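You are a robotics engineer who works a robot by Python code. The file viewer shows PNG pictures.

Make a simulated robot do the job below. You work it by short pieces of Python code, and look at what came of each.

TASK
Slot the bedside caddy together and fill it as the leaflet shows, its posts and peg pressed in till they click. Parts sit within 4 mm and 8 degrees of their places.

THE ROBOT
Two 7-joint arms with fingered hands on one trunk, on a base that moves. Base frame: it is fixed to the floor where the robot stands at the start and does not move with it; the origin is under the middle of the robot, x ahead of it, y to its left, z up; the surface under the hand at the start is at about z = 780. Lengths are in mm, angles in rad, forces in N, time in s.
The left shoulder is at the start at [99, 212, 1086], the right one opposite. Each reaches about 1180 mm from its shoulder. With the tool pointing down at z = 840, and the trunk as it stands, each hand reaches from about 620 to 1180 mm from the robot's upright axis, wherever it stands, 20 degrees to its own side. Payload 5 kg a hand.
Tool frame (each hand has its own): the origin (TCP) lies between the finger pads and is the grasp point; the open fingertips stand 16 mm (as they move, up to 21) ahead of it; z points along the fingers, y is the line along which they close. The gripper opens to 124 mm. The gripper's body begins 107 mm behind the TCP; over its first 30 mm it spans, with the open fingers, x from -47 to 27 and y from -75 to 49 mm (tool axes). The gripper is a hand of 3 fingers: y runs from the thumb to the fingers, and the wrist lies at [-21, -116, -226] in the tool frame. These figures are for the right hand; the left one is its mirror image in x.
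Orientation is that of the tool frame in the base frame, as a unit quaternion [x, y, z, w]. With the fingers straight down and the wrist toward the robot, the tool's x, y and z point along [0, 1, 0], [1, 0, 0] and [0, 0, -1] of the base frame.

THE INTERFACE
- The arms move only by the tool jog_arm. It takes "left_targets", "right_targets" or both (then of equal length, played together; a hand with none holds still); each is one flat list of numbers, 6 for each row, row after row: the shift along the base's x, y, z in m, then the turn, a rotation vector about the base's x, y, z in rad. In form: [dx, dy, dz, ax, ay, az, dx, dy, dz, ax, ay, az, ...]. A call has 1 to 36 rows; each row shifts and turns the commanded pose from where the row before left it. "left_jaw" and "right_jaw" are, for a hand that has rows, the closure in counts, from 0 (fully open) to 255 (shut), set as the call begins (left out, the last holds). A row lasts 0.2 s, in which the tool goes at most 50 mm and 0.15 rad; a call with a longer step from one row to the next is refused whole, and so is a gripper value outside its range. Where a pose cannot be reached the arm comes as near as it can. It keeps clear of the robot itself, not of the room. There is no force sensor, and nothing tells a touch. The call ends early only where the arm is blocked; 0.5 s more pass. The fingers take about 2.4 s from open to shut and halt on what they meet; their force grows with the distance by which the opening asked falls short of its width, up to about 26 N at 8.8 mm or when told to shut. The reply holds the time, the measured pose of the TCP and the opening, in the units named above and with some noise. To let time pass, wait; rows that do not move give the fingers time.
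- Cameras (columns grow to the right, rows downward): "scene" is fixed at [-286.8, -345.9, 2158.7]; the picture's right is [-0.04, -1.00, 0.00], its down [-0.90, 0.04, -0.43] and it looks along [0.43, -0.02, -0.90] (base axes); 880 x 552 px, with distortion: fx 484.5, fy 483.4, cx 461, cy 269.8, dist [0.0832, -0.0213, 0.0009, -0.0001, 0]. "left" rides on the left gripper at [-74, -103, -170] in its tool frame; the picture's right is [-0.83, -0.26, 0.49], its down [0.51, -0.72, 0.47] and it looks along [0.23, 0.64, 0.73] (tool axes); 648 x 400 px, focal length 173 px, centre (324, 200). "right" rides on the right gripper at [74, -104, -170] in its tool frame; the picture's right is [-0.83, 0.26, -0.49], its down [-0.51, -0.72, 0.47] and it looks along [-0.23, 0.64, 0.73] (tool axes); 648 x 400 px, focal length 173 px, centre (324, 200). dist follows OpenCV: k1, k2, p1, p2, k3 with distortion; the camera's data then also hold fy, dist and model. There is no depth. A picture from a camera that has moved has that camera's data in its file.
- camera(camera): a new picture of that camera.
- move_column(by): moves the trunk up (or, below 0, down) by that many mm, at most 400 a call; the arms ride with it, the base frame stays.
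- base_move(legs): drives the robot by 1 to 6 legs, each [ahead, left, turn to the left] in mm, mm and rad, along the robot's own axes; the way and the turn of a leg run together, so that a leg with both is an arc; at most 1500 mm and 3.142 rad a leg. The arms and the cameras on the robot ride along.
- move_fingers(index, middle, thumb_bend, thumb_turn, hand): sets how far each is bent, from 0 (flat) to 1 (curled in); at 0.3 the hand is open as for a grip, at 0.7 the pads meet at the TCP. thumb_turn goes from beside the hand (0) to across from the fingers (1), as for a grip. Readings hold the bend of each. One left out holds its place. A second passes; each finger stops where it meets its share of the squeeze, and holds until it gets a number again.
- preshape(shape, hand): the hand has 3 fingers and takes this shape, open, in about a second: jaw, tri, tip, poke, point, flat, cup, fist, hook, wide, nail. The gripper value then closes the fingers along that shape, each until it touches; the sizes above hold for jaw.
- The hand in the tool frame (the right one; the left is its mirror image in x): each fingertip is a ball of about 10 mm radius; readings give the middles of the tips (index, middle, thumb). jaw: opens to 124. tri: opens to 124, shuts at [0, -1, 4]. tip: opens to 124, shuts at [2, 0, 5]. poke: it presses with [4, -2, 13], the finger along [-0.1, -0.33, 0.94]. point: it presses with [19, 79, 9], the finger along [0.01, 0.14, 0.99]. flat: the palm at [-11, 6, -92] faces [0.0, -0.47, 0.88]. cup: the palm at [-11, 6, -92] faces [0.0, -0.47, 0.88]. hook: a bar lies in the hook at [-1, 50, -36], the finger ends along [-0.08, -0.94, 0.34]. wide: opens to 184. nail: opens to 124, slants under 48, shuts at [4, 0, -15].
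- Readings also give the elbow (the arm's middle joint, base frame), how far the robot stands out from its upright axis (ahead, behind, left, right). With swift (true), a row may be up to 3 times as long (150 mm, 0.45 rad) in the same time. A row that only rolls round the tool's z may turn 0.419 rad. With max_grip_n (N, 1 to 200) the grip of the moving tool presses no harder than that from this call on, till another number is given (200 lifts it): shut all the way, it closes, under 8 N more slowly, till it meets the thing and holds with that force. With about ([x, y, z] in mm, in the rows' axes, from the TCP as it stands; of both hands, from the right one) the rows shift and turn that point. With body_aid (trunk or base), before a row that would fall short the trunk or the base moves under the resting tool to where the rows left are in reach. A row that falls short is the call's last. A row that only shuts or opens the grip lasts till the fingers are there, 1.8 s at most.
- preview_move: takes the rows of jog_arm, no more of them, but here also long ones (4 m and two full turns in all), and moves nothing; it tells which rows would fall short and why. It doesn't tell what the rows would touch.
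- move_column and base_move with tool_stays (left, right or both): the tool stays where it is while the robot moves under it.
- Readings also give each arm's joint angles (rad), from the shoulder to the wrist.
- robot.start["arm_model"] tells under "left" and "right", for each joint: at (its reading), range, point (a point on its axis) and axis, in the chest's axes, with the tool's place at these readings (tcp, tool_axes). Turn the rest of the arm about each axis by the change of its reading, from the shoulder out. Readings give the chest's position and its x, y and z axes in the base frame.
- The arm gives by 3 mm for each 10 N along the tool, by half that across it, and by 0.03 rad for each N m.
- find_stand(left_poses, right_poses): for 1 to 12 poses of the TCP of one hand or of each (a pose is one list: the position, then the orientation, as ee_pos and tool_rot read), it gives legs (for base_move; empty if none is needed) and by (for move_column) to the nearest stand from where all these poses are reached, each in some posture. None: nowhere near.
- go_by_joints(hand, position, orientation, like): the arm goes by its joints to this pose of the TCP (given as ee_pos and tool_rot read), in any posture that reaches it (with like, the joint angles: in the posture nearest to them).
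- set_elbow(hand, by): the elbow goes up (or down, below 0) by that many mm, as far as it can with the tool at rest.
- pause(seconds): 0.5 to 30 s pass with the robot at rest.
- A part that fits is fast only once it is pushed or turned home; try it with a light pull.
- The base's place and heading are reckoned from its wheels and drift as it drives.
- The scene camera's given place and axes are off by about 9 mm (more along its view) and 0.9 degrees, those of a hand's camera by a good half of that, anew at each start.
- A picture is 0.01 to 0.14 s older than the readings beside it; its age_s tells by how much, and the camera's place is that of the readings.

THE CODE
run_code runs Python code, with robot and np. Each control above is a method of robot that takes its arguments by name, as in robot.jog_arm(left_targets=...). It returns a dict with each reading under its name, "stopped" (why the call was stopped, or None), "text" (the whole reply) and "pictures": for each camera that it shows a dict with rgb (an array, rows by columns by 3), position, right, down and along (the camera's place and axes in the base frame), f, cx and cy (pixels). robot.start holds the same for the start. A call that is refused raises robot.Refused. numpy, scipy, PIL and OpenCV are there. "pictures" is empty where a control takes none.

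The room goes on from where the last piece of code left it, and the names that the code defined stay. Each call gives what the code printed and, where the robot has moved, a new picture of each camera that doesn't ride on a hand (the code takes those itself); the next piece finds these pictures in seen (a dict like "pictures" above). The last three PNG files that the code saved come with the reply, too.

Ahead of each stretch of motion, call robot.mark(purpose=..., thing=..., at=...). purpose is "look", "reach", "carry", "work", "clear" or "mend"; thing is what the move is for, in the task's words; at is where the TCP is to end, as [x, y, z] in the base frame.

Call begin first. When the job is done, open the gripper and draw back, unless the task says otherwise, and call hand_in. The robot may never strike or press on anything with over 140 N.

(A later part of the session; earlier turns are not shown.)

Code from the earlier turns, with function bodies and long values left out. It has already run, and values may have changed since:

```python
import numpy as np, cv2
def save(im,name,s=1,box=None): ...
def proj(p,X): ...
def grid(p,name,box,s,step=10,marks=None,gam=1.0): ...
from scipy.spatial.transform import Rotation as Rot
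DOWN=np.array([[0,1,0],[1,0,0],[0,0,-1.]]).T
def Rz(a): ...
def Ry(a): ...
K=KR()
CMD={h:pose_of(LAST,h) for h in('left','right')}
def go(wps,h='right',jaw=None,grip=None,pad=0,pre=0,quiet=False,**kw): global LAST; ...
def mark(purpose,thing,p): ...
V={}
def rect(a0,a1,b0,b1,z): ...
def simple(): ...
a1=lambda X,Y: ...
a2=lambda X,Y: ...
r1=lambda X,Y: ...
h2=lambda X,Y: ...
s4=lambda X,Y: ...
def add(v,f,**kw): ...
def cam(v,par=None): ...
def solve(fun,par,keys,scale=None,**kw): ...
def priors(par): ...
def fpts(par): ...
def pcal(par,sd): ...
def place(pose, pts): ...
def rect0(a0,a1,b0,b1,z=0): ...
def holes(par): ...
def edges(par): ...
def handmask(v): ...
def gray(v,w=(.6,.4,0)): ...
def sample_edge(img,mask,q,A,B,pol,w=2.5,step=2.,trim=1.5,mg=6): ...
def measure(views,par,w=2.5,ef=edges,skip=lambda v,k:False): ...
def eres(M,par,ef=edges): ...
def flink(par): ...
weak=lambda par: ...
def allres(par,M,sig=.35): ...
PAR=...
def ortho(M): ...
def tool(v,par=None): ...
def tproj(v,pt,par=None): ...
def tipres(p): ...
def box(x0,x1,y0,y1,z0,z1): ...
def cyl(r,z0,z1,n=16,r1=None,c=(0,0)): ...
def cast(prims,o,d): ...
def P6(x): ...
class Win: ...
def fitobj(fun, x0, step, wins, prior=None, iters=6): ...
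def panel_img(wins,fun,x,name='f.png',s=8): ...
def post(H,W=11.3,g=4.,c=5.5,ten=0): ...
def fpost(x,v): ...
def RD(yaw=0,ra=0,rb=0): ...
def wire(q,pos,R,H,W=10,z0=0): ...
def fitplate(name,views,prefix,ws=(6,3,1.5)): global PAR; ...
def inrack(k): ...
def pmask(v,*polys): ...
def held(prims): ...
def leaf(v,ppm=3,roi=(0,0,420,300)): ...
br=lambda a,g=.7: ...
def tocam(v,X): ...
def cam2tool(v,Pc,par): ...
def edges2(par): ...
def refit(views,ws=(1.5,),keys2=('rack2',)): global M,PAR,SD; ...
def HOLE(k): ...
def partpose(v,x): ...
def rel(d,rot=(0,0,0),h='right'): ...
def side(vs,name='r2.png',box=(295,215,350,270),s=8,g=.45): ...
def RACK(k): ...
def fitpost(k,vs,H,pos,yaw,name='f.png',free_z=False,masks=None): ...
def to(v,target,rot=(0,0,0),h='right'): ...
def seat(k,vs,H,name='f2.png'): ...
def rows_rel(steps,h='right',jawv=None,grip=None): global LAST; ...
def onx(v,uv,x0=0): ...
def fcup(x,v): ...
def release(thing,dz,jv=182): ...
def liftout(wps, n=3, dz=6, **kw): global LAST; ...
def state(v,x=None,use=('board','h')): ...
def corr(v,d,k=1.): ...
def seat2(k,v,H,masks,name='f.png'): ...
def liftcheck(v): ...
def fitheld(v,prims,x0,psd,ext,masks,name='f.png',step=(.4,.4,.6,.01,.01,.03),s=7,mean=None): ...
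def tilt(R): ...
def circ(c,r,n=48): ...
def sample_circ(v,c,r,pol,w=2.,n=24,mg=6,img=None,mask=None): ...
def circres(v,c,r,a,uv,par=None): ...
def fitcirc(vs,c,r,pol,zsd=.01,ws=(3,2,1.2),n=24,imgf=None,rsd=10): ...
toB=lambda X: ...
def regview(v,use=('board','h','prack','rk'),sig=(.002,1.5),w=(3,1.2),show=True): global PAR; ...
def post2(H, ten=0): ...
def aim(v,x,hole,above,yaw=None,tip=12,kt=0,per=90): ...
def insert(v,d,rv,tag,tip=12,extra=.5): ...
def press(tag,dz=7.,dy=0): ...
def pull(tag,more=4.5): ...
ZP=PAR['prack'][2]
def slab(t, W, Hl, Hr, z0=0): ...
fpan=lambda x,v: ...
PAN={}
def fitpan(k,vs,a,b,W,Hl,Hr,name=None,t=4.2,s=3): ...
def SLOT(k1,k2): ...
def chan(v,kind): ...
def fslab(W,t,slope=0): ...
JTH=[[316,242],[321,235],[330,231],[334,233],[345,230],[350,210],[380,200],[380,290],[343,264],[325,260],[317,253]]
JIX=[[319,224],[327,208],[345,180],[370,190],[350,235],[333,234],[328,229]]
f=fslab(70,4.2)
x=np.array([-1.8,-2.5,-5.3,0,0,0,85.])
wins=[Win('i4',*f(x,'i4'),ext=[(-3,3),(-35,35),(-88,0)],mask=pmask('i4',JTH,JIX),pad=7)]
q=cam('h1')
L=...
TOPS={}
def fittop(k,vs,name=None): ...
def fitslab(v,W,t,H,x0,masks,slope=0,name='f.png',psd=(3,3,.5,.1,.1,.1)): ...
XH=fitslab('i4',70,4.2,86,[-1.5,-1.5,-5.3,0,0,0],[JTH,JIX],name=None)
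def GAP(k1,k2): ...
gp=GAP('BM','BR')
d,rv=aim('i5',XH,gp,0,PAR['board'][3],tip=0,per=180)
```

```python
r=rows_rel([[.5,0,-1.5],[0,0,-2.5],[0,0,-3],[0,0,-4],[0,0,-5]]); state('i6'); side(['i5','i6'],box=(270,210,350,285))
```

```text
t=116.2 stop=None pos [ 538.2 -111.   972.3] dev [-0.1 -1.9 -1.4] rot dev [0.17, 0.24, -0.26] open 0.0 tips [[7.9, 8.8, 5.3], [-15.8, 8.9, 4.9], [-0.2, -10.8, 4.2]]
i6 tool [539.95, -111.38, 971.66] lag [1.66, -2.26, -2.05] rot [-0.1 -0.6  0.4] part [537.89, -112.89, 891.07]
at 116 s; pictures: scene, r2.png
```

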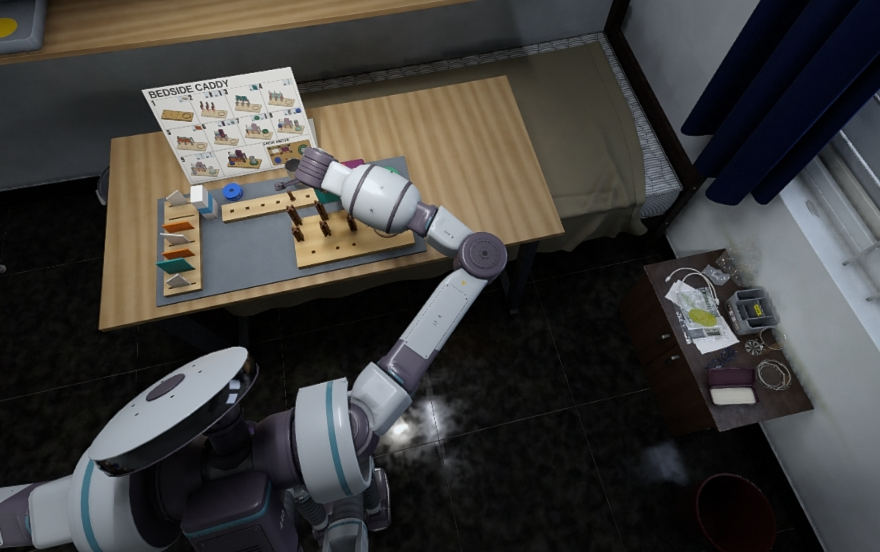

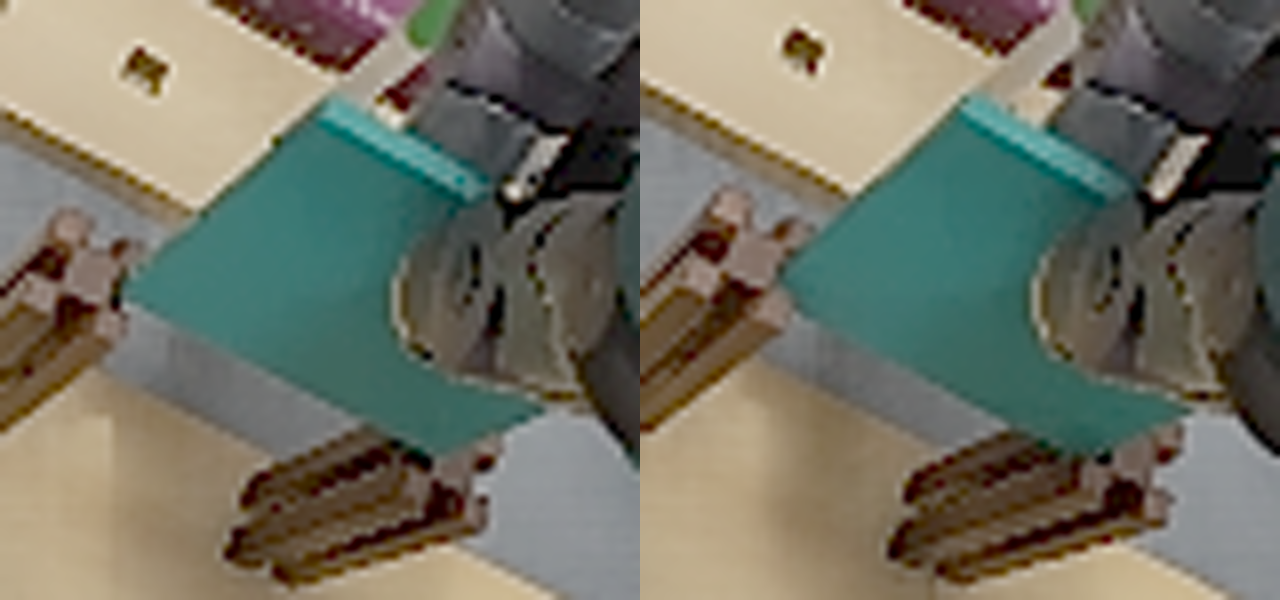

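```python
mark('work','teal back panel',SLOT('BM','BR')+[2,1.5,80.6])
r=go([rel([-1,0,-6]),rel([-1.3,0,-78.3])],vmax=14,acc=6,vend=4,pad=1); state('i7'); side(['i6','i7'],box=(270,210,350,285))
```

```text
t=118.3 stop=None pos [ 536.2 -110.3  893.9] dev [-0.8 -1.2 -1.5] rot dev [0.15, 0.08, -0.26] open 0.0 tips [[7.9, 8.8, 5.3], [-15.8, 8.9, 4.9], [-0.2, -10.8, 4.2]]
i7 tool [538.29, -110.28, 893.94] lag [1.3, -1.16, -1.48] rot [-0.1 -0.6  0.4] part [536.26, -111.79, 813.34]
at 118 s; pictures: scene, r2.png
```

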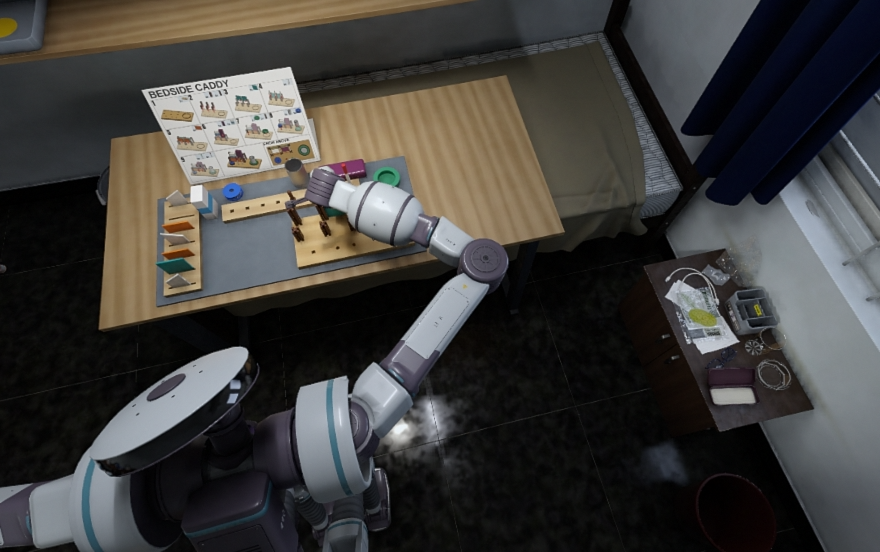

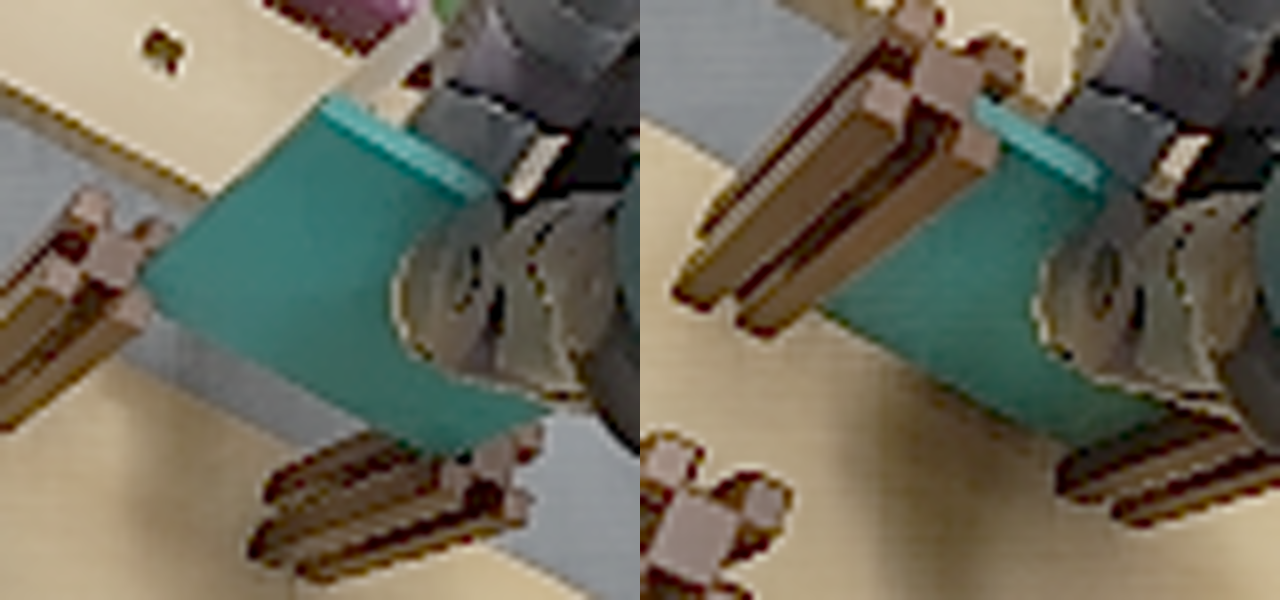

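```python
def pickpanel(k,thing,zg,yaw,tag,off=(1.5,2),lag=(.4,-1.8,-1.2),via=None):
    g=np.array([PAN[k][0]+off[0],PAN[k][1]+off[1],zg]); mark('reach',thing,g); c=CMD['right'][0]
    W=[[c[0],c[1],945]]+(via or [])+[([g[0],g[1]-10,945],RD(yaw)),[g[0]-lag[0],g[1]-lag[1],918],g-lag]
    r=go(W,blend=20,vend=7,pad=1); state(tag,use=('prack','rk','board','h')); e=g-tool(tag)[0]; print(e); return e
release('teal back panel',0,205)
e=pickpanel('t2','teal back panel',875.3,-.3,'j1'); save(V['j1'],'r.png',2)
```

```text
t=120.3 stop=None pos [ 536.6 -109.8  894.1] dev [-0.4 -0.7 -1.3] rot dev [0.17, 0.24, -0.26] open 21.4 tips [[7.6, 22.1, 5.1], [-16.3, 22.5, 4.7], [-1.3, -22.9, 4.0]]
t=124.3 stop=None pos [452.5 358.  876.3] dev [-1.8 -2.1 -0.2] rot dev [0.0, 0.0, 0.08] open 21.4 tips [[7.6, 22.1, 5.1], [-16.3, 22.5, 4.7], [-1.3, -22.9, 4.0]]
j1 view corr [-0.1, -0.35, 0.21] [0.51, -2.26, -2.4] n 112 res 0.23
j1 tool [454.2, 357.7, 875.65] lag [-0.02, -2.4, -0.85] rot [ 0.  -0.3 -0.1] part [451.59, 356.42, 795.07]
[ 0.4  0.6 -0.3]
at 124 s; pictures: scene, r.png
```

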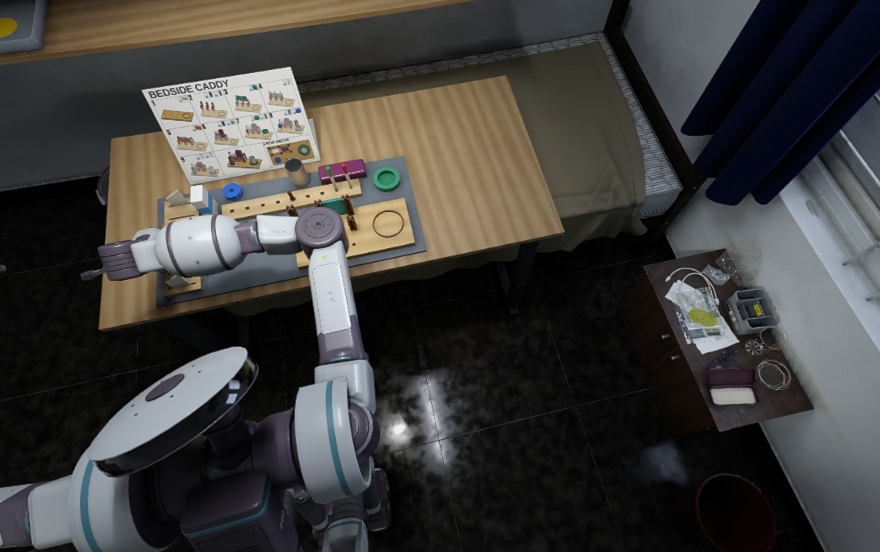

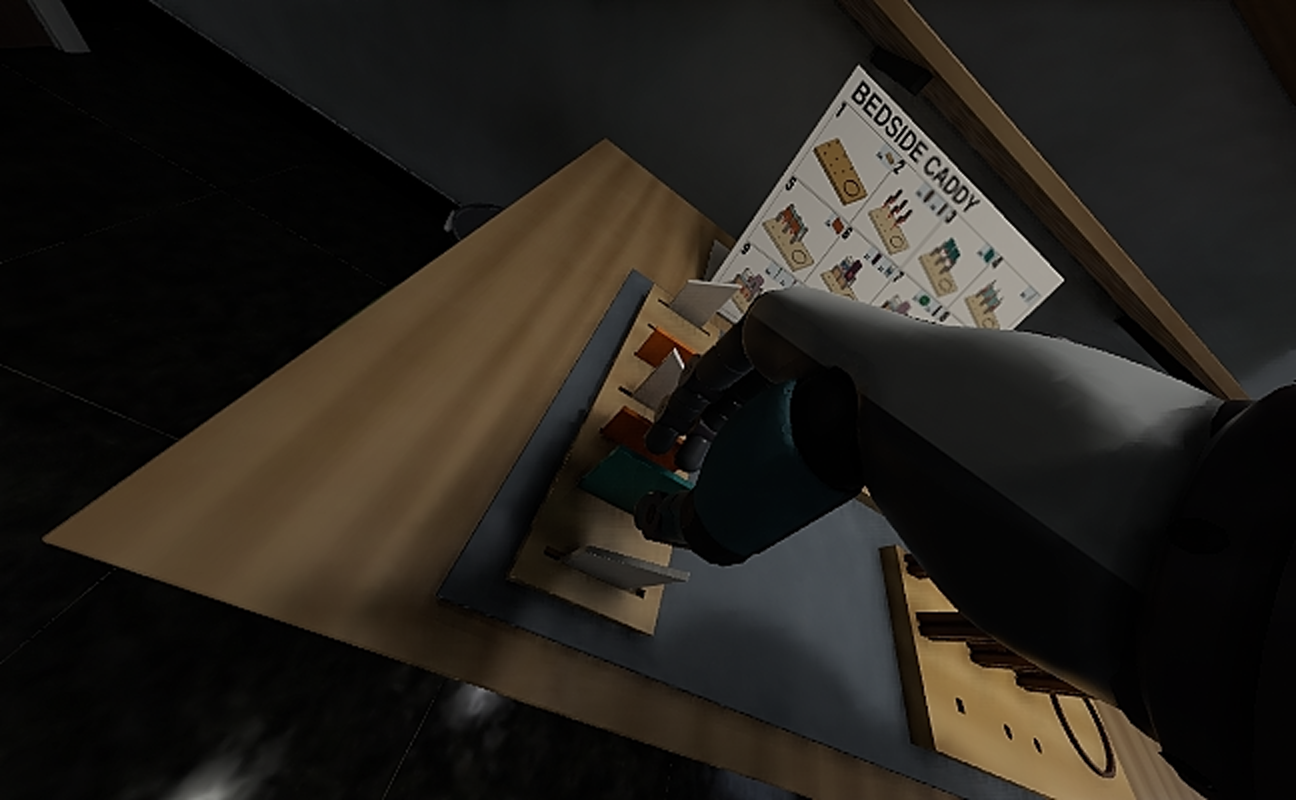

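```python
regview('i4',use=('board','h','rk')); fitplate('prack',['i4'],'prack',ws=(3,1.5))
regview('j1',use=('board','h','mat1','mat2','mat3')); fitplate('prack',['j1'],'prack',ws=(3,1.5))
JOP=[[313,254],[320,243],[335,243],[346,238],[350,210],[380,200],[380,290],[343,278],[320,273]]
JIO=[[320,222],[327,200],[345,180],[370,190],[350,238],[338,238],[334,228],[325,229]]
a=fitslab('i2',70,4.2,71.5,[-1.5,-1,-5.7,0,0,0],[JOP,JIO],name=None,psd=(3,3,1,.05,.05,.05))
a=fitslab('j1',70,4.2,71.5,[-1.5,-1,-5.3,0,0,0],[JOP,JIO],psd=(3,3,1,.05,.05,.05))
side(['i2','j1'],box=(280,205,360,285))
```

```text
i4 view corr [-0.12, 0.14, -0.06] [3.87, 2.99, -1.3] n 229 res 0.31
prack [851.131, 344.521, 809.44, -0.03] {'i4': np.float64(0.24)}
j1 view corr [-0.05, 0.02, -0.03] [4.21, -2.6, -1.73] n 152 res 0.19
prack [861.124, 345.616, 809.44, -0.044] {'j1': np.float64(0.31)}
i2 top in tool [-1.6  0.5 -5.8] [ 0.4 -0.3 -0.5] sd [0.75, 0.57, 0.77] [0.3 1.  0.9] rms 4.0 bottom [644.7 353.8 809.5] [-0.2  0.5 -0.4]
j1 top in tool [-0.3 -1.2 -5.3] [0.4 0.1 0. ] sd [0.56, 0.49, 0.7] [0.3 0.8 0.8] rms 4.0 bottom [454.6 357.  809.4] [ 0.2  0.6 -0.3]
at 124 s; pictures: f.png, r2.png
```

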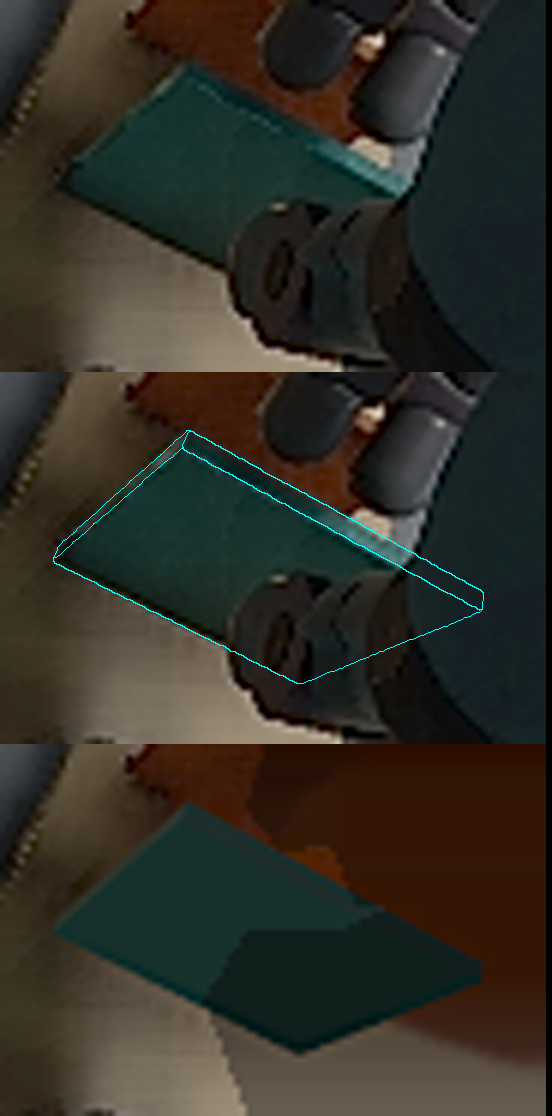

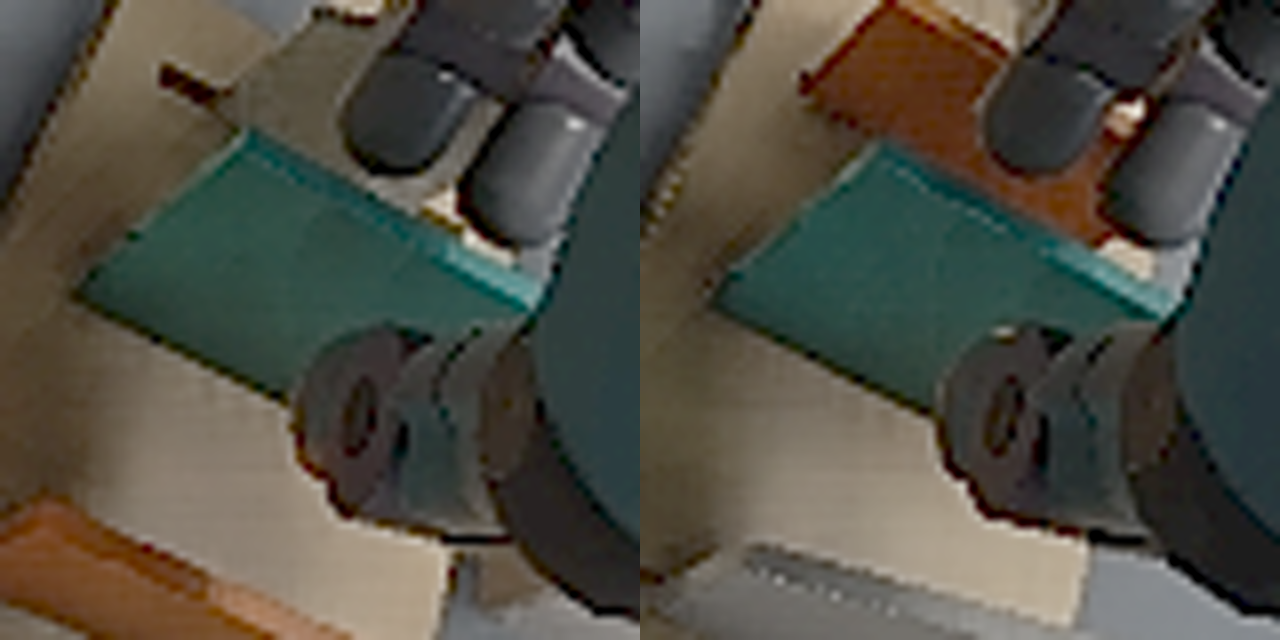

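```python
PAR['prack']=np.array([550.237,355.615,809.438,-.013])
r=rows_rel([[0,.5,0]]+[[0,0,0]]*4,jawv=255,grip=7)
s_=SLOT('BL','BM'); mark('carry','teal back panel',s_+[2,2,80]); c=CMD['right'][0]
r=liftout([[c[0],c[1],975],[480,260,1000],[s_[0]+.5,s_[1]+20,1000],([s_[0]+.5,s_[1]+3.5,994],RD(.5))],n=3,dz=5,blend=30)
state('j2'); save(V['j2'],'r.png',2)
XH=fitslab('j2',70,4.2,86,[-1,-1.5,-5.3,0,0,0],[JTH,JIX])
q=cam('j2'); grid(V['j2'],'r2.png',(60,60,440,380),4,20,[proj(q,np.array(e[:2])) for k,e in edges2(PAR).items() if not k.startswith('rack')],gam=.7)
```

```text
t=126.1 stop=None pos [453.4 356.8 875.6] dev [-0.8 -3.8 -0.9] rot dev [0.0, 0.0, 0.08] open 0.1 tips [[10.0, 8.3, 5.7], [-15.3, 10.5, 5.1], [-0.2, -11.1, 3.8]]
t=129.9 stop=None pos [539.9 -30.8 993.5] dev [ 1.9 -3.2 -0.5] rot dev [0.18, 0.15, -0.23] open 0.1 tips [[10.0, 8.3, 5.7], [-15.3, 10.5, 5.1], [-0.7, -10.7, 3.0]]
j2 tool [541.07, -30.43, 992.54] lag [3.08, -2.88, -1.46] rot [ 0.3  0.1 -0.1] part [538.01, -31.32, 911.97]
j2 top in tool [-0.9 -1.4 -5.4] [ 1.   0.2 -0.7] sd [0.17, 0.27, 0.39] [0.2 0.2 0.4] rms 6.9 bottom [537.9 -30.6 911.9] [0.5 1.1 0.6]
at 130 s; pictures: scene, r.png, f.png, r2.png
```

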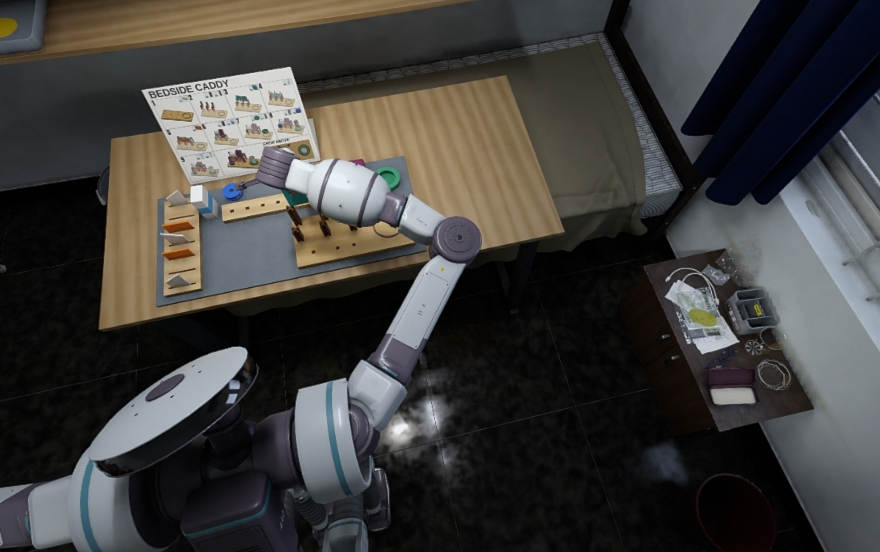

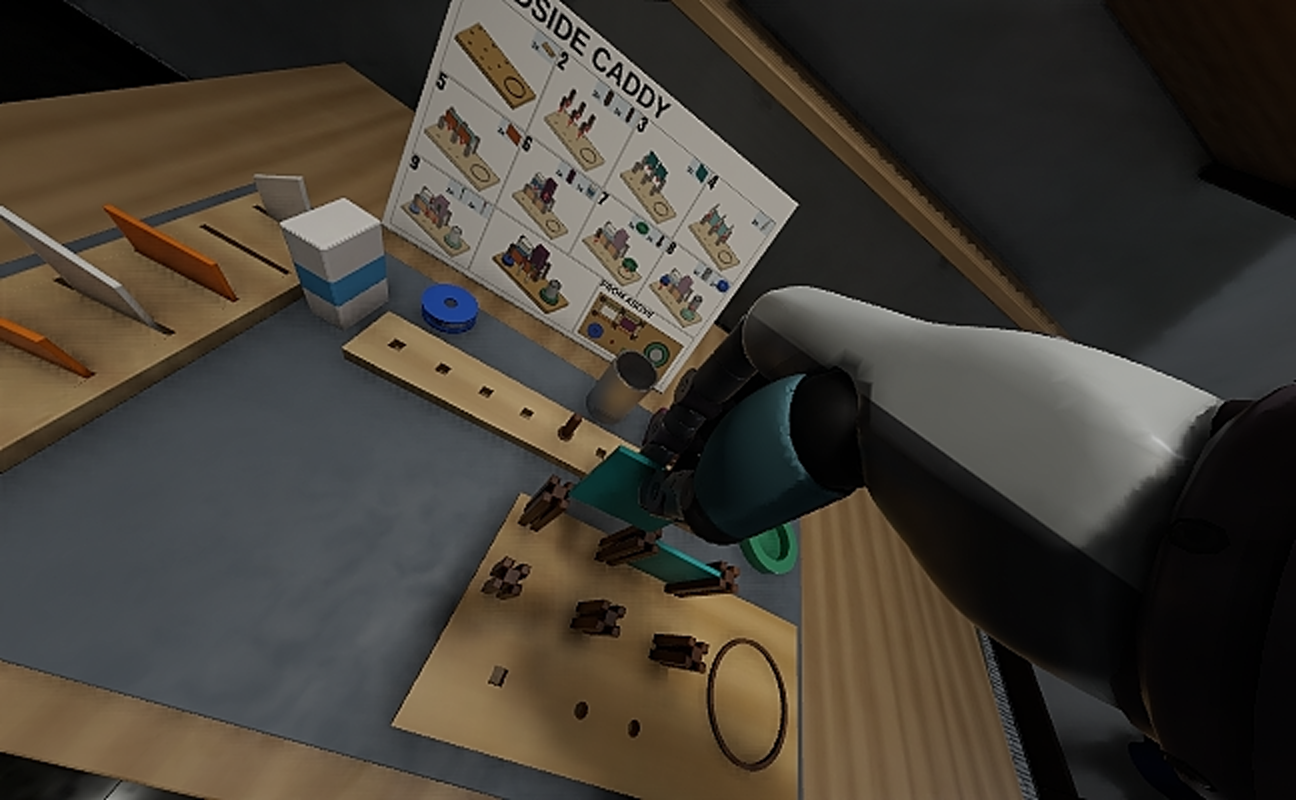

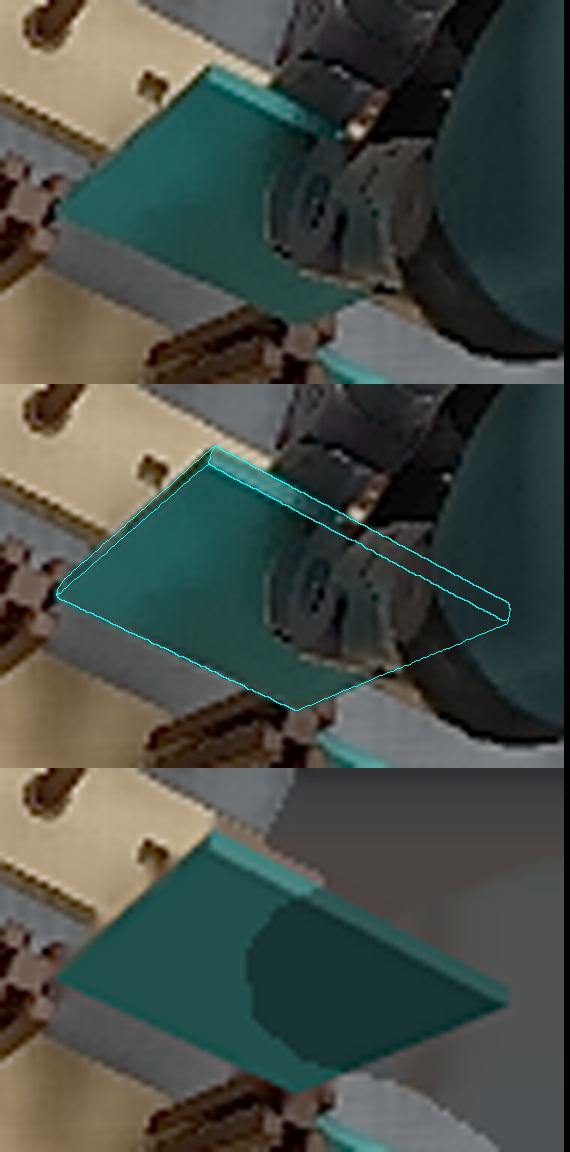

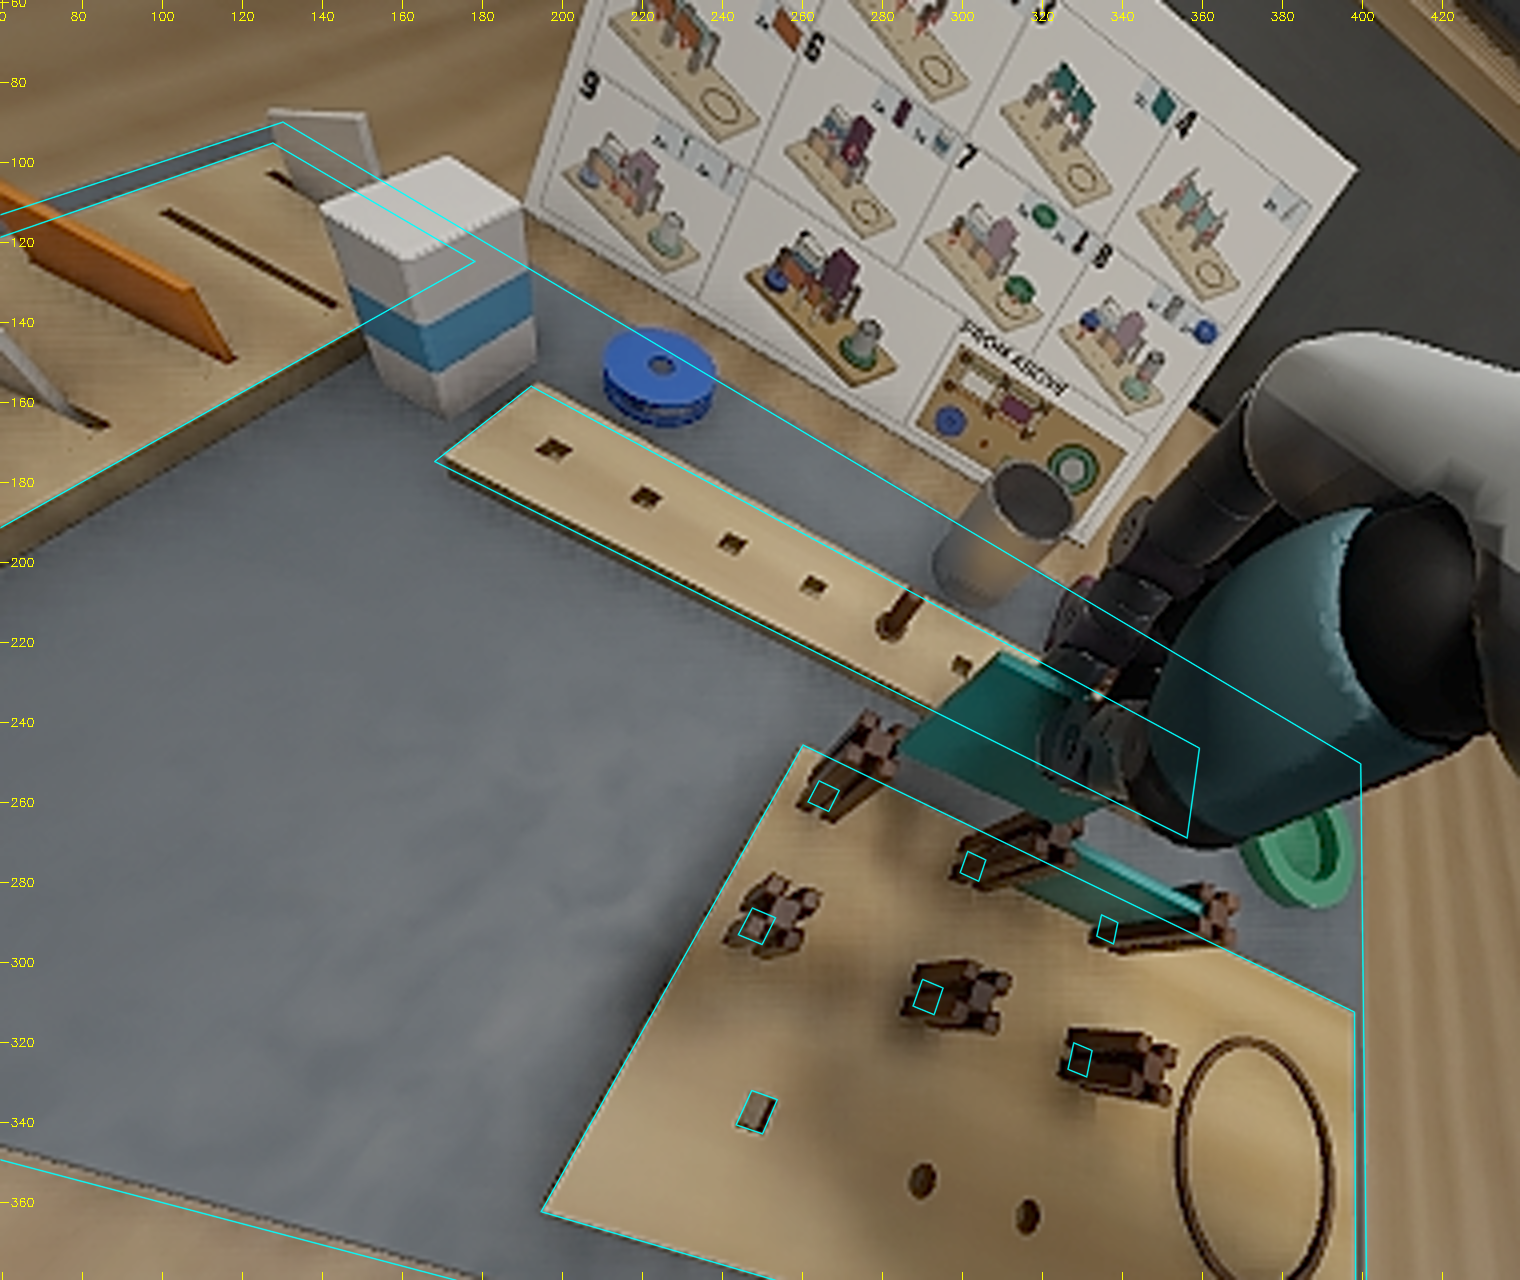

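```python
fitplate('rack2',['j2'],'rk',ws=(4,2,1.2))
def slidein(tag,gp,box=(270,210,350,285),first=16):
    d,rv=aim(tag,XH,gp,4,PAR['board'][3],tip=0,kt=.7,per=180)
    r=go([rel(d,rv)],vmax=8,acc=5,pad=1); state(tag+'a'); d,rv=aim(tag+'a',XH,gp,0,PAR['board'][3],tip=0,per=180)
    if abs(d[:2]).max()>2.5 or d[2]>-1.5: print('check first'); return
    h_=-d[2]
    rows_rel([[d[0]*.7,d[1]*.8,-h_*.25,*rv],[0,0,-h_*.55],[0,0,-h_*.2-2],[0,0,-4],[0,0,-5]]); state(tag+'b'); side([tag+'a',tag+'b'],box=box)
gp=GAP('BL','BM'); print(gp); slidein('j2',gp)
```

```text
rack2 [635.423, 18.961, 808.918, -0.004] {'j2': np.float64(0.09)}
[537.9 -31.2 902.6]
aim [-1.1, -0.12, -5.33] turn [-0.4 -0.8 -1.4] tilt [0.5 1.1]
t=130.7 stop=None pos [536.9 -29.4 988.1] dev [ 0.  -1.8 -0.6] rot dev [0.38, 0.21, -0.18] open 0.1 tips [[10.0, 8.3, 5.7], [-15.3, 10.5, 5.1], [1.2, -10.5, 3.8]]
j2a tool [539.56, -29.58, 987.38] lag [2.67, -1.92, -1.28] rot [ 0.  -0.7 -1.5] part [537.44, -30.08, 906.75]
aim [0.5, -1.08, -4.18] turn [0. 0. 0.] tilt [0.2 0.4]
t=132.1 stop=None pos [538.2 -32.1 974.1] dev [ 1.  -3.6  0.6] rot dev [0.38, 0.21, -0.19] open 0.1 tips [[8.5, 9.0, 4.6], [-15.3, 10.5, 5.1], [1.2, -10.5, 3.8]]
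j2b tool [540.15, -30.47, 971.89] lag [2.91, -1.94, -1.6] rot [-0.  -0.7 -1.4] part [538.1, -31.02, 891.25]
at 132 s; pictures: scene, r2.png
```

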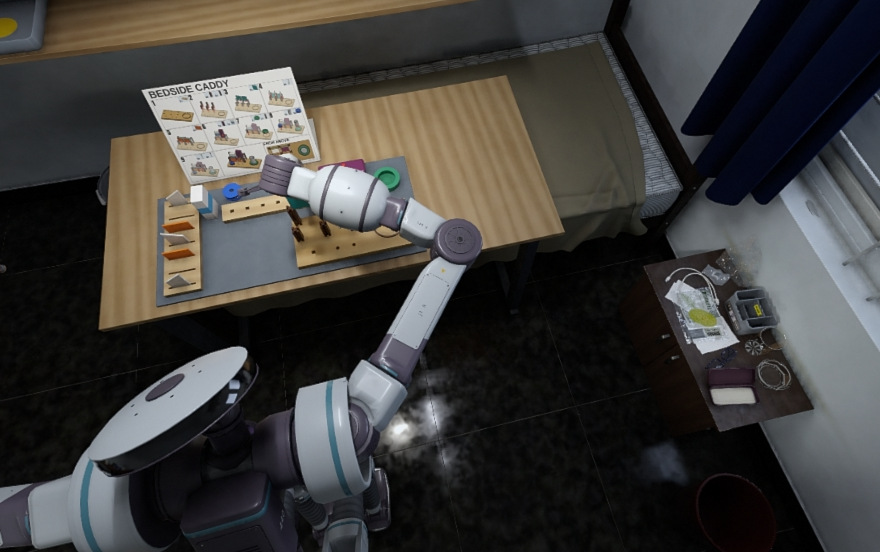

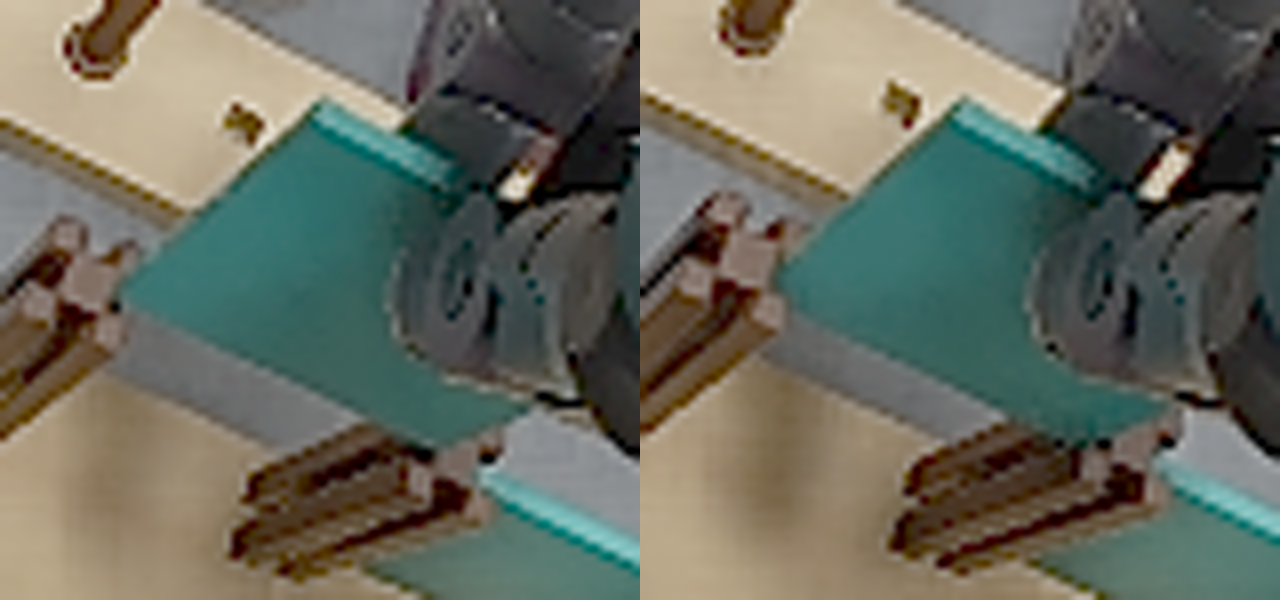

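```python
mark('work','teal back panel',SLOT('BL','BM')+[2,.5,80.6])
r=go([rel([-.4,0,-6]),rel([-.7,-.3,-78.5])],vmax=14,acc=6,vend=4,pad=1); state('j3'); side(['j2b','j3'],box=(270,210,350,285))
def preview(wps,h='right'):
    p,R=CMD[h]; rows=[]
    for q,Rq in wps:
        rows+=[float(v) for v in K@(np.array(q)-p)/1000]+[float(v) for v in K@Rot.from_matrix(Rq@R.T).as_rotvec()]; p,R=np.array(q,float),Rq
    print(robot.preview_move(**{h+'_targets':rows})['text'])
preview([([538,-30,950],RD(0)),([548,355,950],RD(-3)),([548,355,860],RD(-3)),([548,355,975],RD(-3)),([520,150,985],RD(-50)),([509,10,985],RD(-93)),([509,10,878],RD(-93))])
```

```text
t=134.2 stop=None pos [537.9 -30.6 893.4] dev [ 1.4 -1.7 -1.6] rot dev [0.38, 0.21, -0.19] open 0.1 tips [[8.5, 9.0, 4.6], [-15.3, 10.5, 5.1], [1.2, -10.5, 3.8]]
j3 tool [538.95, -30.07, 893.04] lag [2.41, -1.24, -1.95] rot [-0.1 -0.7 -1.4] part [536.87, -30.68, 812.41]
every row is in reach
right fingertips at the last pose, as now bent (base frame): [[508.0, 101.0, 872.0], [484.0, 97.0, 872.0], [497.0, 120.0, 873.0]]
at 134 s; pictures: scene, r2.png
```

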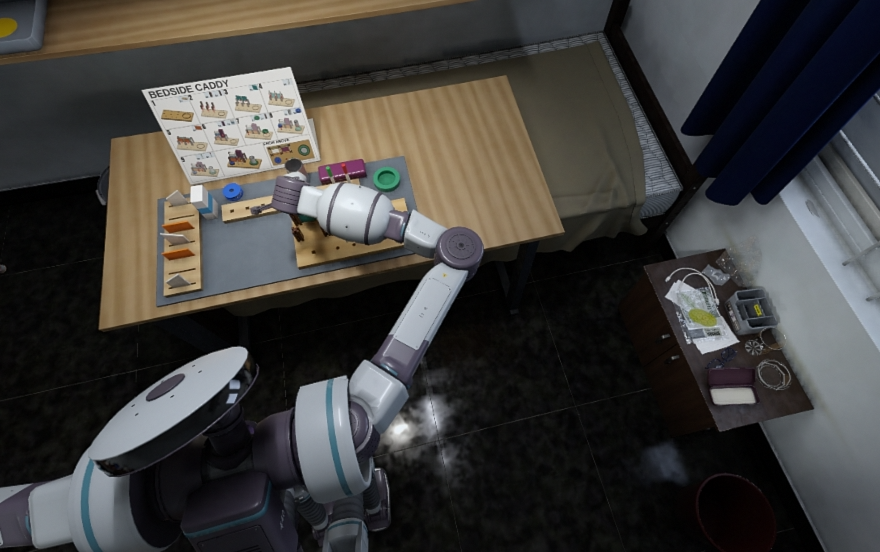

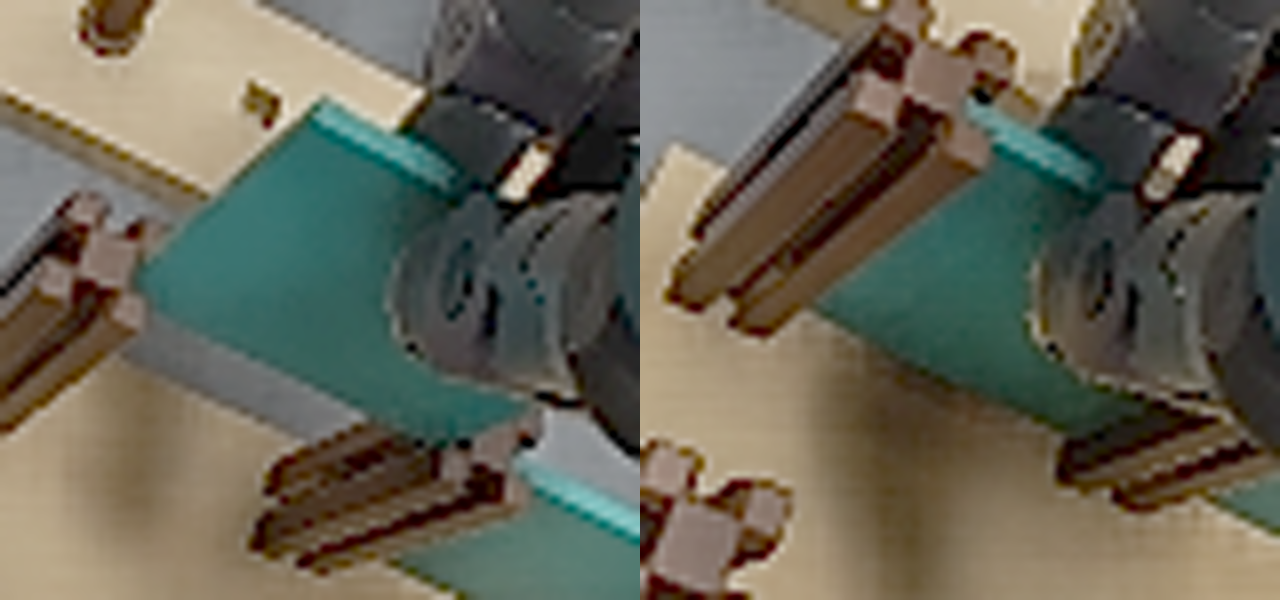

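```python
release('teal back panel',0,205); c=CMD['right'][0]
g=np.array([PAN['w1'][0]+1.2,PAN['w1'][1]-2,859.5]); mark('reach','white side panel',g)
r=go([[c[0],c[1],925],[c[0]+10,c[1]+35,945]],quiet=True)
r=robot.preshape(shape='tip',hand='right'); LAST=r; state('k0')
def fitin(k1,k2,vs,W,Hl,Hr,yaw=0,name='f2.png',masks=None):
    # a panel standing between two posts, fitted together with them
    c=SLOT(k1,k2); Rb=Rz(PAR['board'][3]+yaw); ps=[]
    for k in(k1,k2):
        o=Rb.T@(HOLE(k)-c)
        ps+=[(N,off+N@o,i) for N,off,i in post2(89.8 if k[0]=='B' else 59.8)]
    def f(x,v):
        N,o,i=slab(4.2,W,Hl+x[1],Hr+x[1]); return [(N,o+N@[x[0],0,0],i)]+ps,c,Rb
    x=np.zeros(2); wins=[Win(v,*f(x,v),ext=[(-12,12),(-W/2-12,W/2+12),(0,90)],mask=handmask(v),ss=3) for v in vs]
    x,sd=fitobj(f,x,[.4,.6],wins,prior=(x.copy(),np.array([.5,5])),iters=6); print(k1,k2,'side',x[0].round(2),'top',(Hl+x[1]).round(1),(Hr+x[1]).round(1),'sd',sd.round(2).tolist())
    if name: panel_img(wins,f,x,name,4)
fitin('BM','BR',['j2','k0'],70,85,85)
r=go([[600,200,950],([g[0],g[1],940],RD(-4)),[g[0],g[1]+1.8,912]],jaw=205,pad=1,vend=10)
state('k1',use=('prack','mat1','mat2')); save(V['k1'],'r.png',2)
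```

```text
t=136.2 stop=None pos [537.8 -30.3 893.7] dev [ 1.3 -1.5 -1.3] rot dev [0.38, 0.21, -0.19] open 21.8 tips [[8.6, 21.9, 6.5], [-14.9, 20.5, 5.3], [0.0, -23.1, 3.8]]
k0 tool [550.24, 3.25, 942.45] lag [3.69, -2.93, -2.55] rot [-0.2 -0.7 -1.5] part [548.16, 2.46, 861.82]
BM BR side 0.34 top 83.1 83.1 sd [0.09, 0.23]
t=145.6 stop=None pos [694.7 350.9 910.1] dev [ 0.8 -2.5 -1.9] rot dev [0.11, 0.23, -0.21] open 23.9 tips [[2.7, 21.8, 4.9], [-12.9, -4.0, -56.5], [-0.1, -23.1, 4.5]]
k1 view corr [-0.87, 0.06, -0.28] [1.08, 1.62, -2.39] n 130 res 0.27
k1 tool [695.75, 350.71, 908.28] lag [1.79, -2.77, -3.72] rot [-0.7  0.2 -4.5] part [692.41, 349.39, 827.69]
at 146 s; pictures: scene, f2.png, r.png
```

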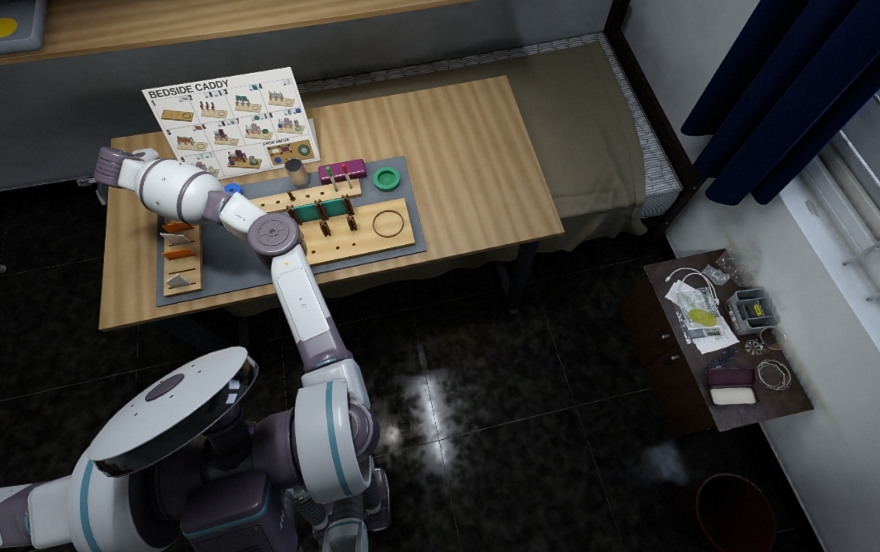

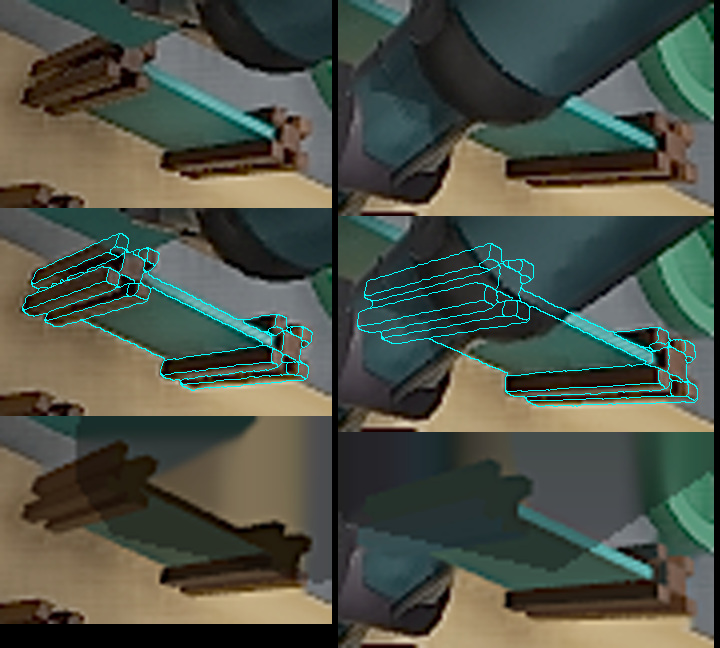

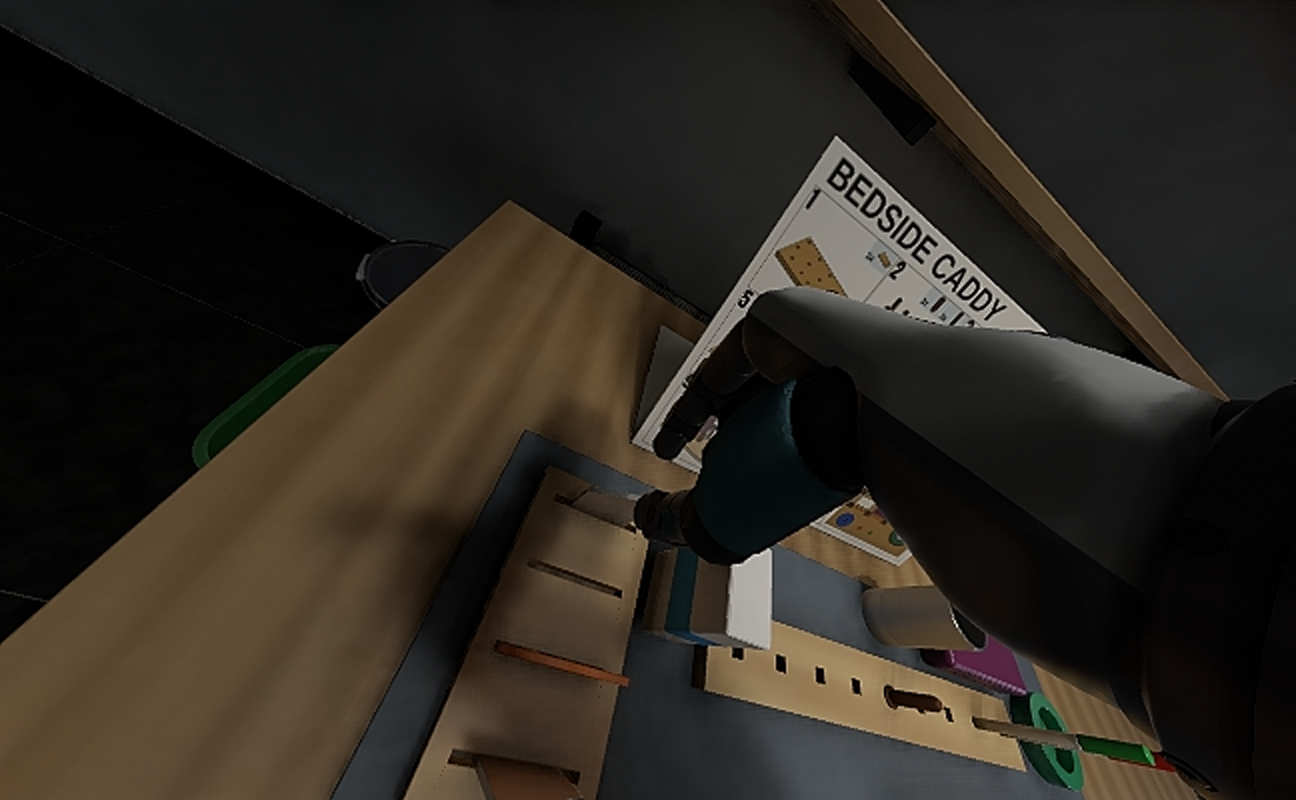

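```python
def fitplate(name,views,prefix,ws=(6,3,1.5),sd=4.):
    global PAR
    x0=PAR[name].copy()
    for w in ws:
        M1=measure(views,PAR,w,skip=lambda v,k:not k.startswith(prefix))
        PAR,sd_,s=solve(lambda p:np.r_[allres(p,M1),(p[name]-x0)/[sd,sd,.01,.03]],PAR,[name],loss='cauchy',f_scale=3 if w>2 else 1.5,max_nfev=20)
    print(name,PAR[name].round(3).tolist(),{v:float(round(np.median(abs(r))*1.48,2)) for v,r in eres(M1,PAR).items()})
PR0=PAR['prack'].copy()
for v in('j2','k0'): regview(v,use=('board','h','mat1','mat0'))
fitplate('prack',['j2','k0'],'prack',ws=(3,1.5))
regview('k1',use=('prack','mat1','rk')); print(tool('k1')[0]-CMD['right'][0])
q=cam('k1'); grid(V['k1'],'r.png',(200,180,400,400),6,20,[proj(q,np.array(e[:2])) for k,e in edges2(PAR).items() if not k.startswith('rack')],gam=.55)
```

```text
j2 view corr [-0.16, 0.3, -0.39] [3.85, 2.23, -1.35] n 173 res 0.16
k0 view corr [-0.29, 0.09, -0.24] [1.95, 2.23, -1.39] n 134 res 0.13
prack [545.51, 352.757, 809.437, -0.029] {'j2': 0.3, 'k0': 0.46}
k1 view corr [-0.29, 2.98, -0.29] [18.84, -0.44, -0.65] n 114 res 0.27
[10.7 -3.1 -7.5]
at 146 s; pictures: r.png
```

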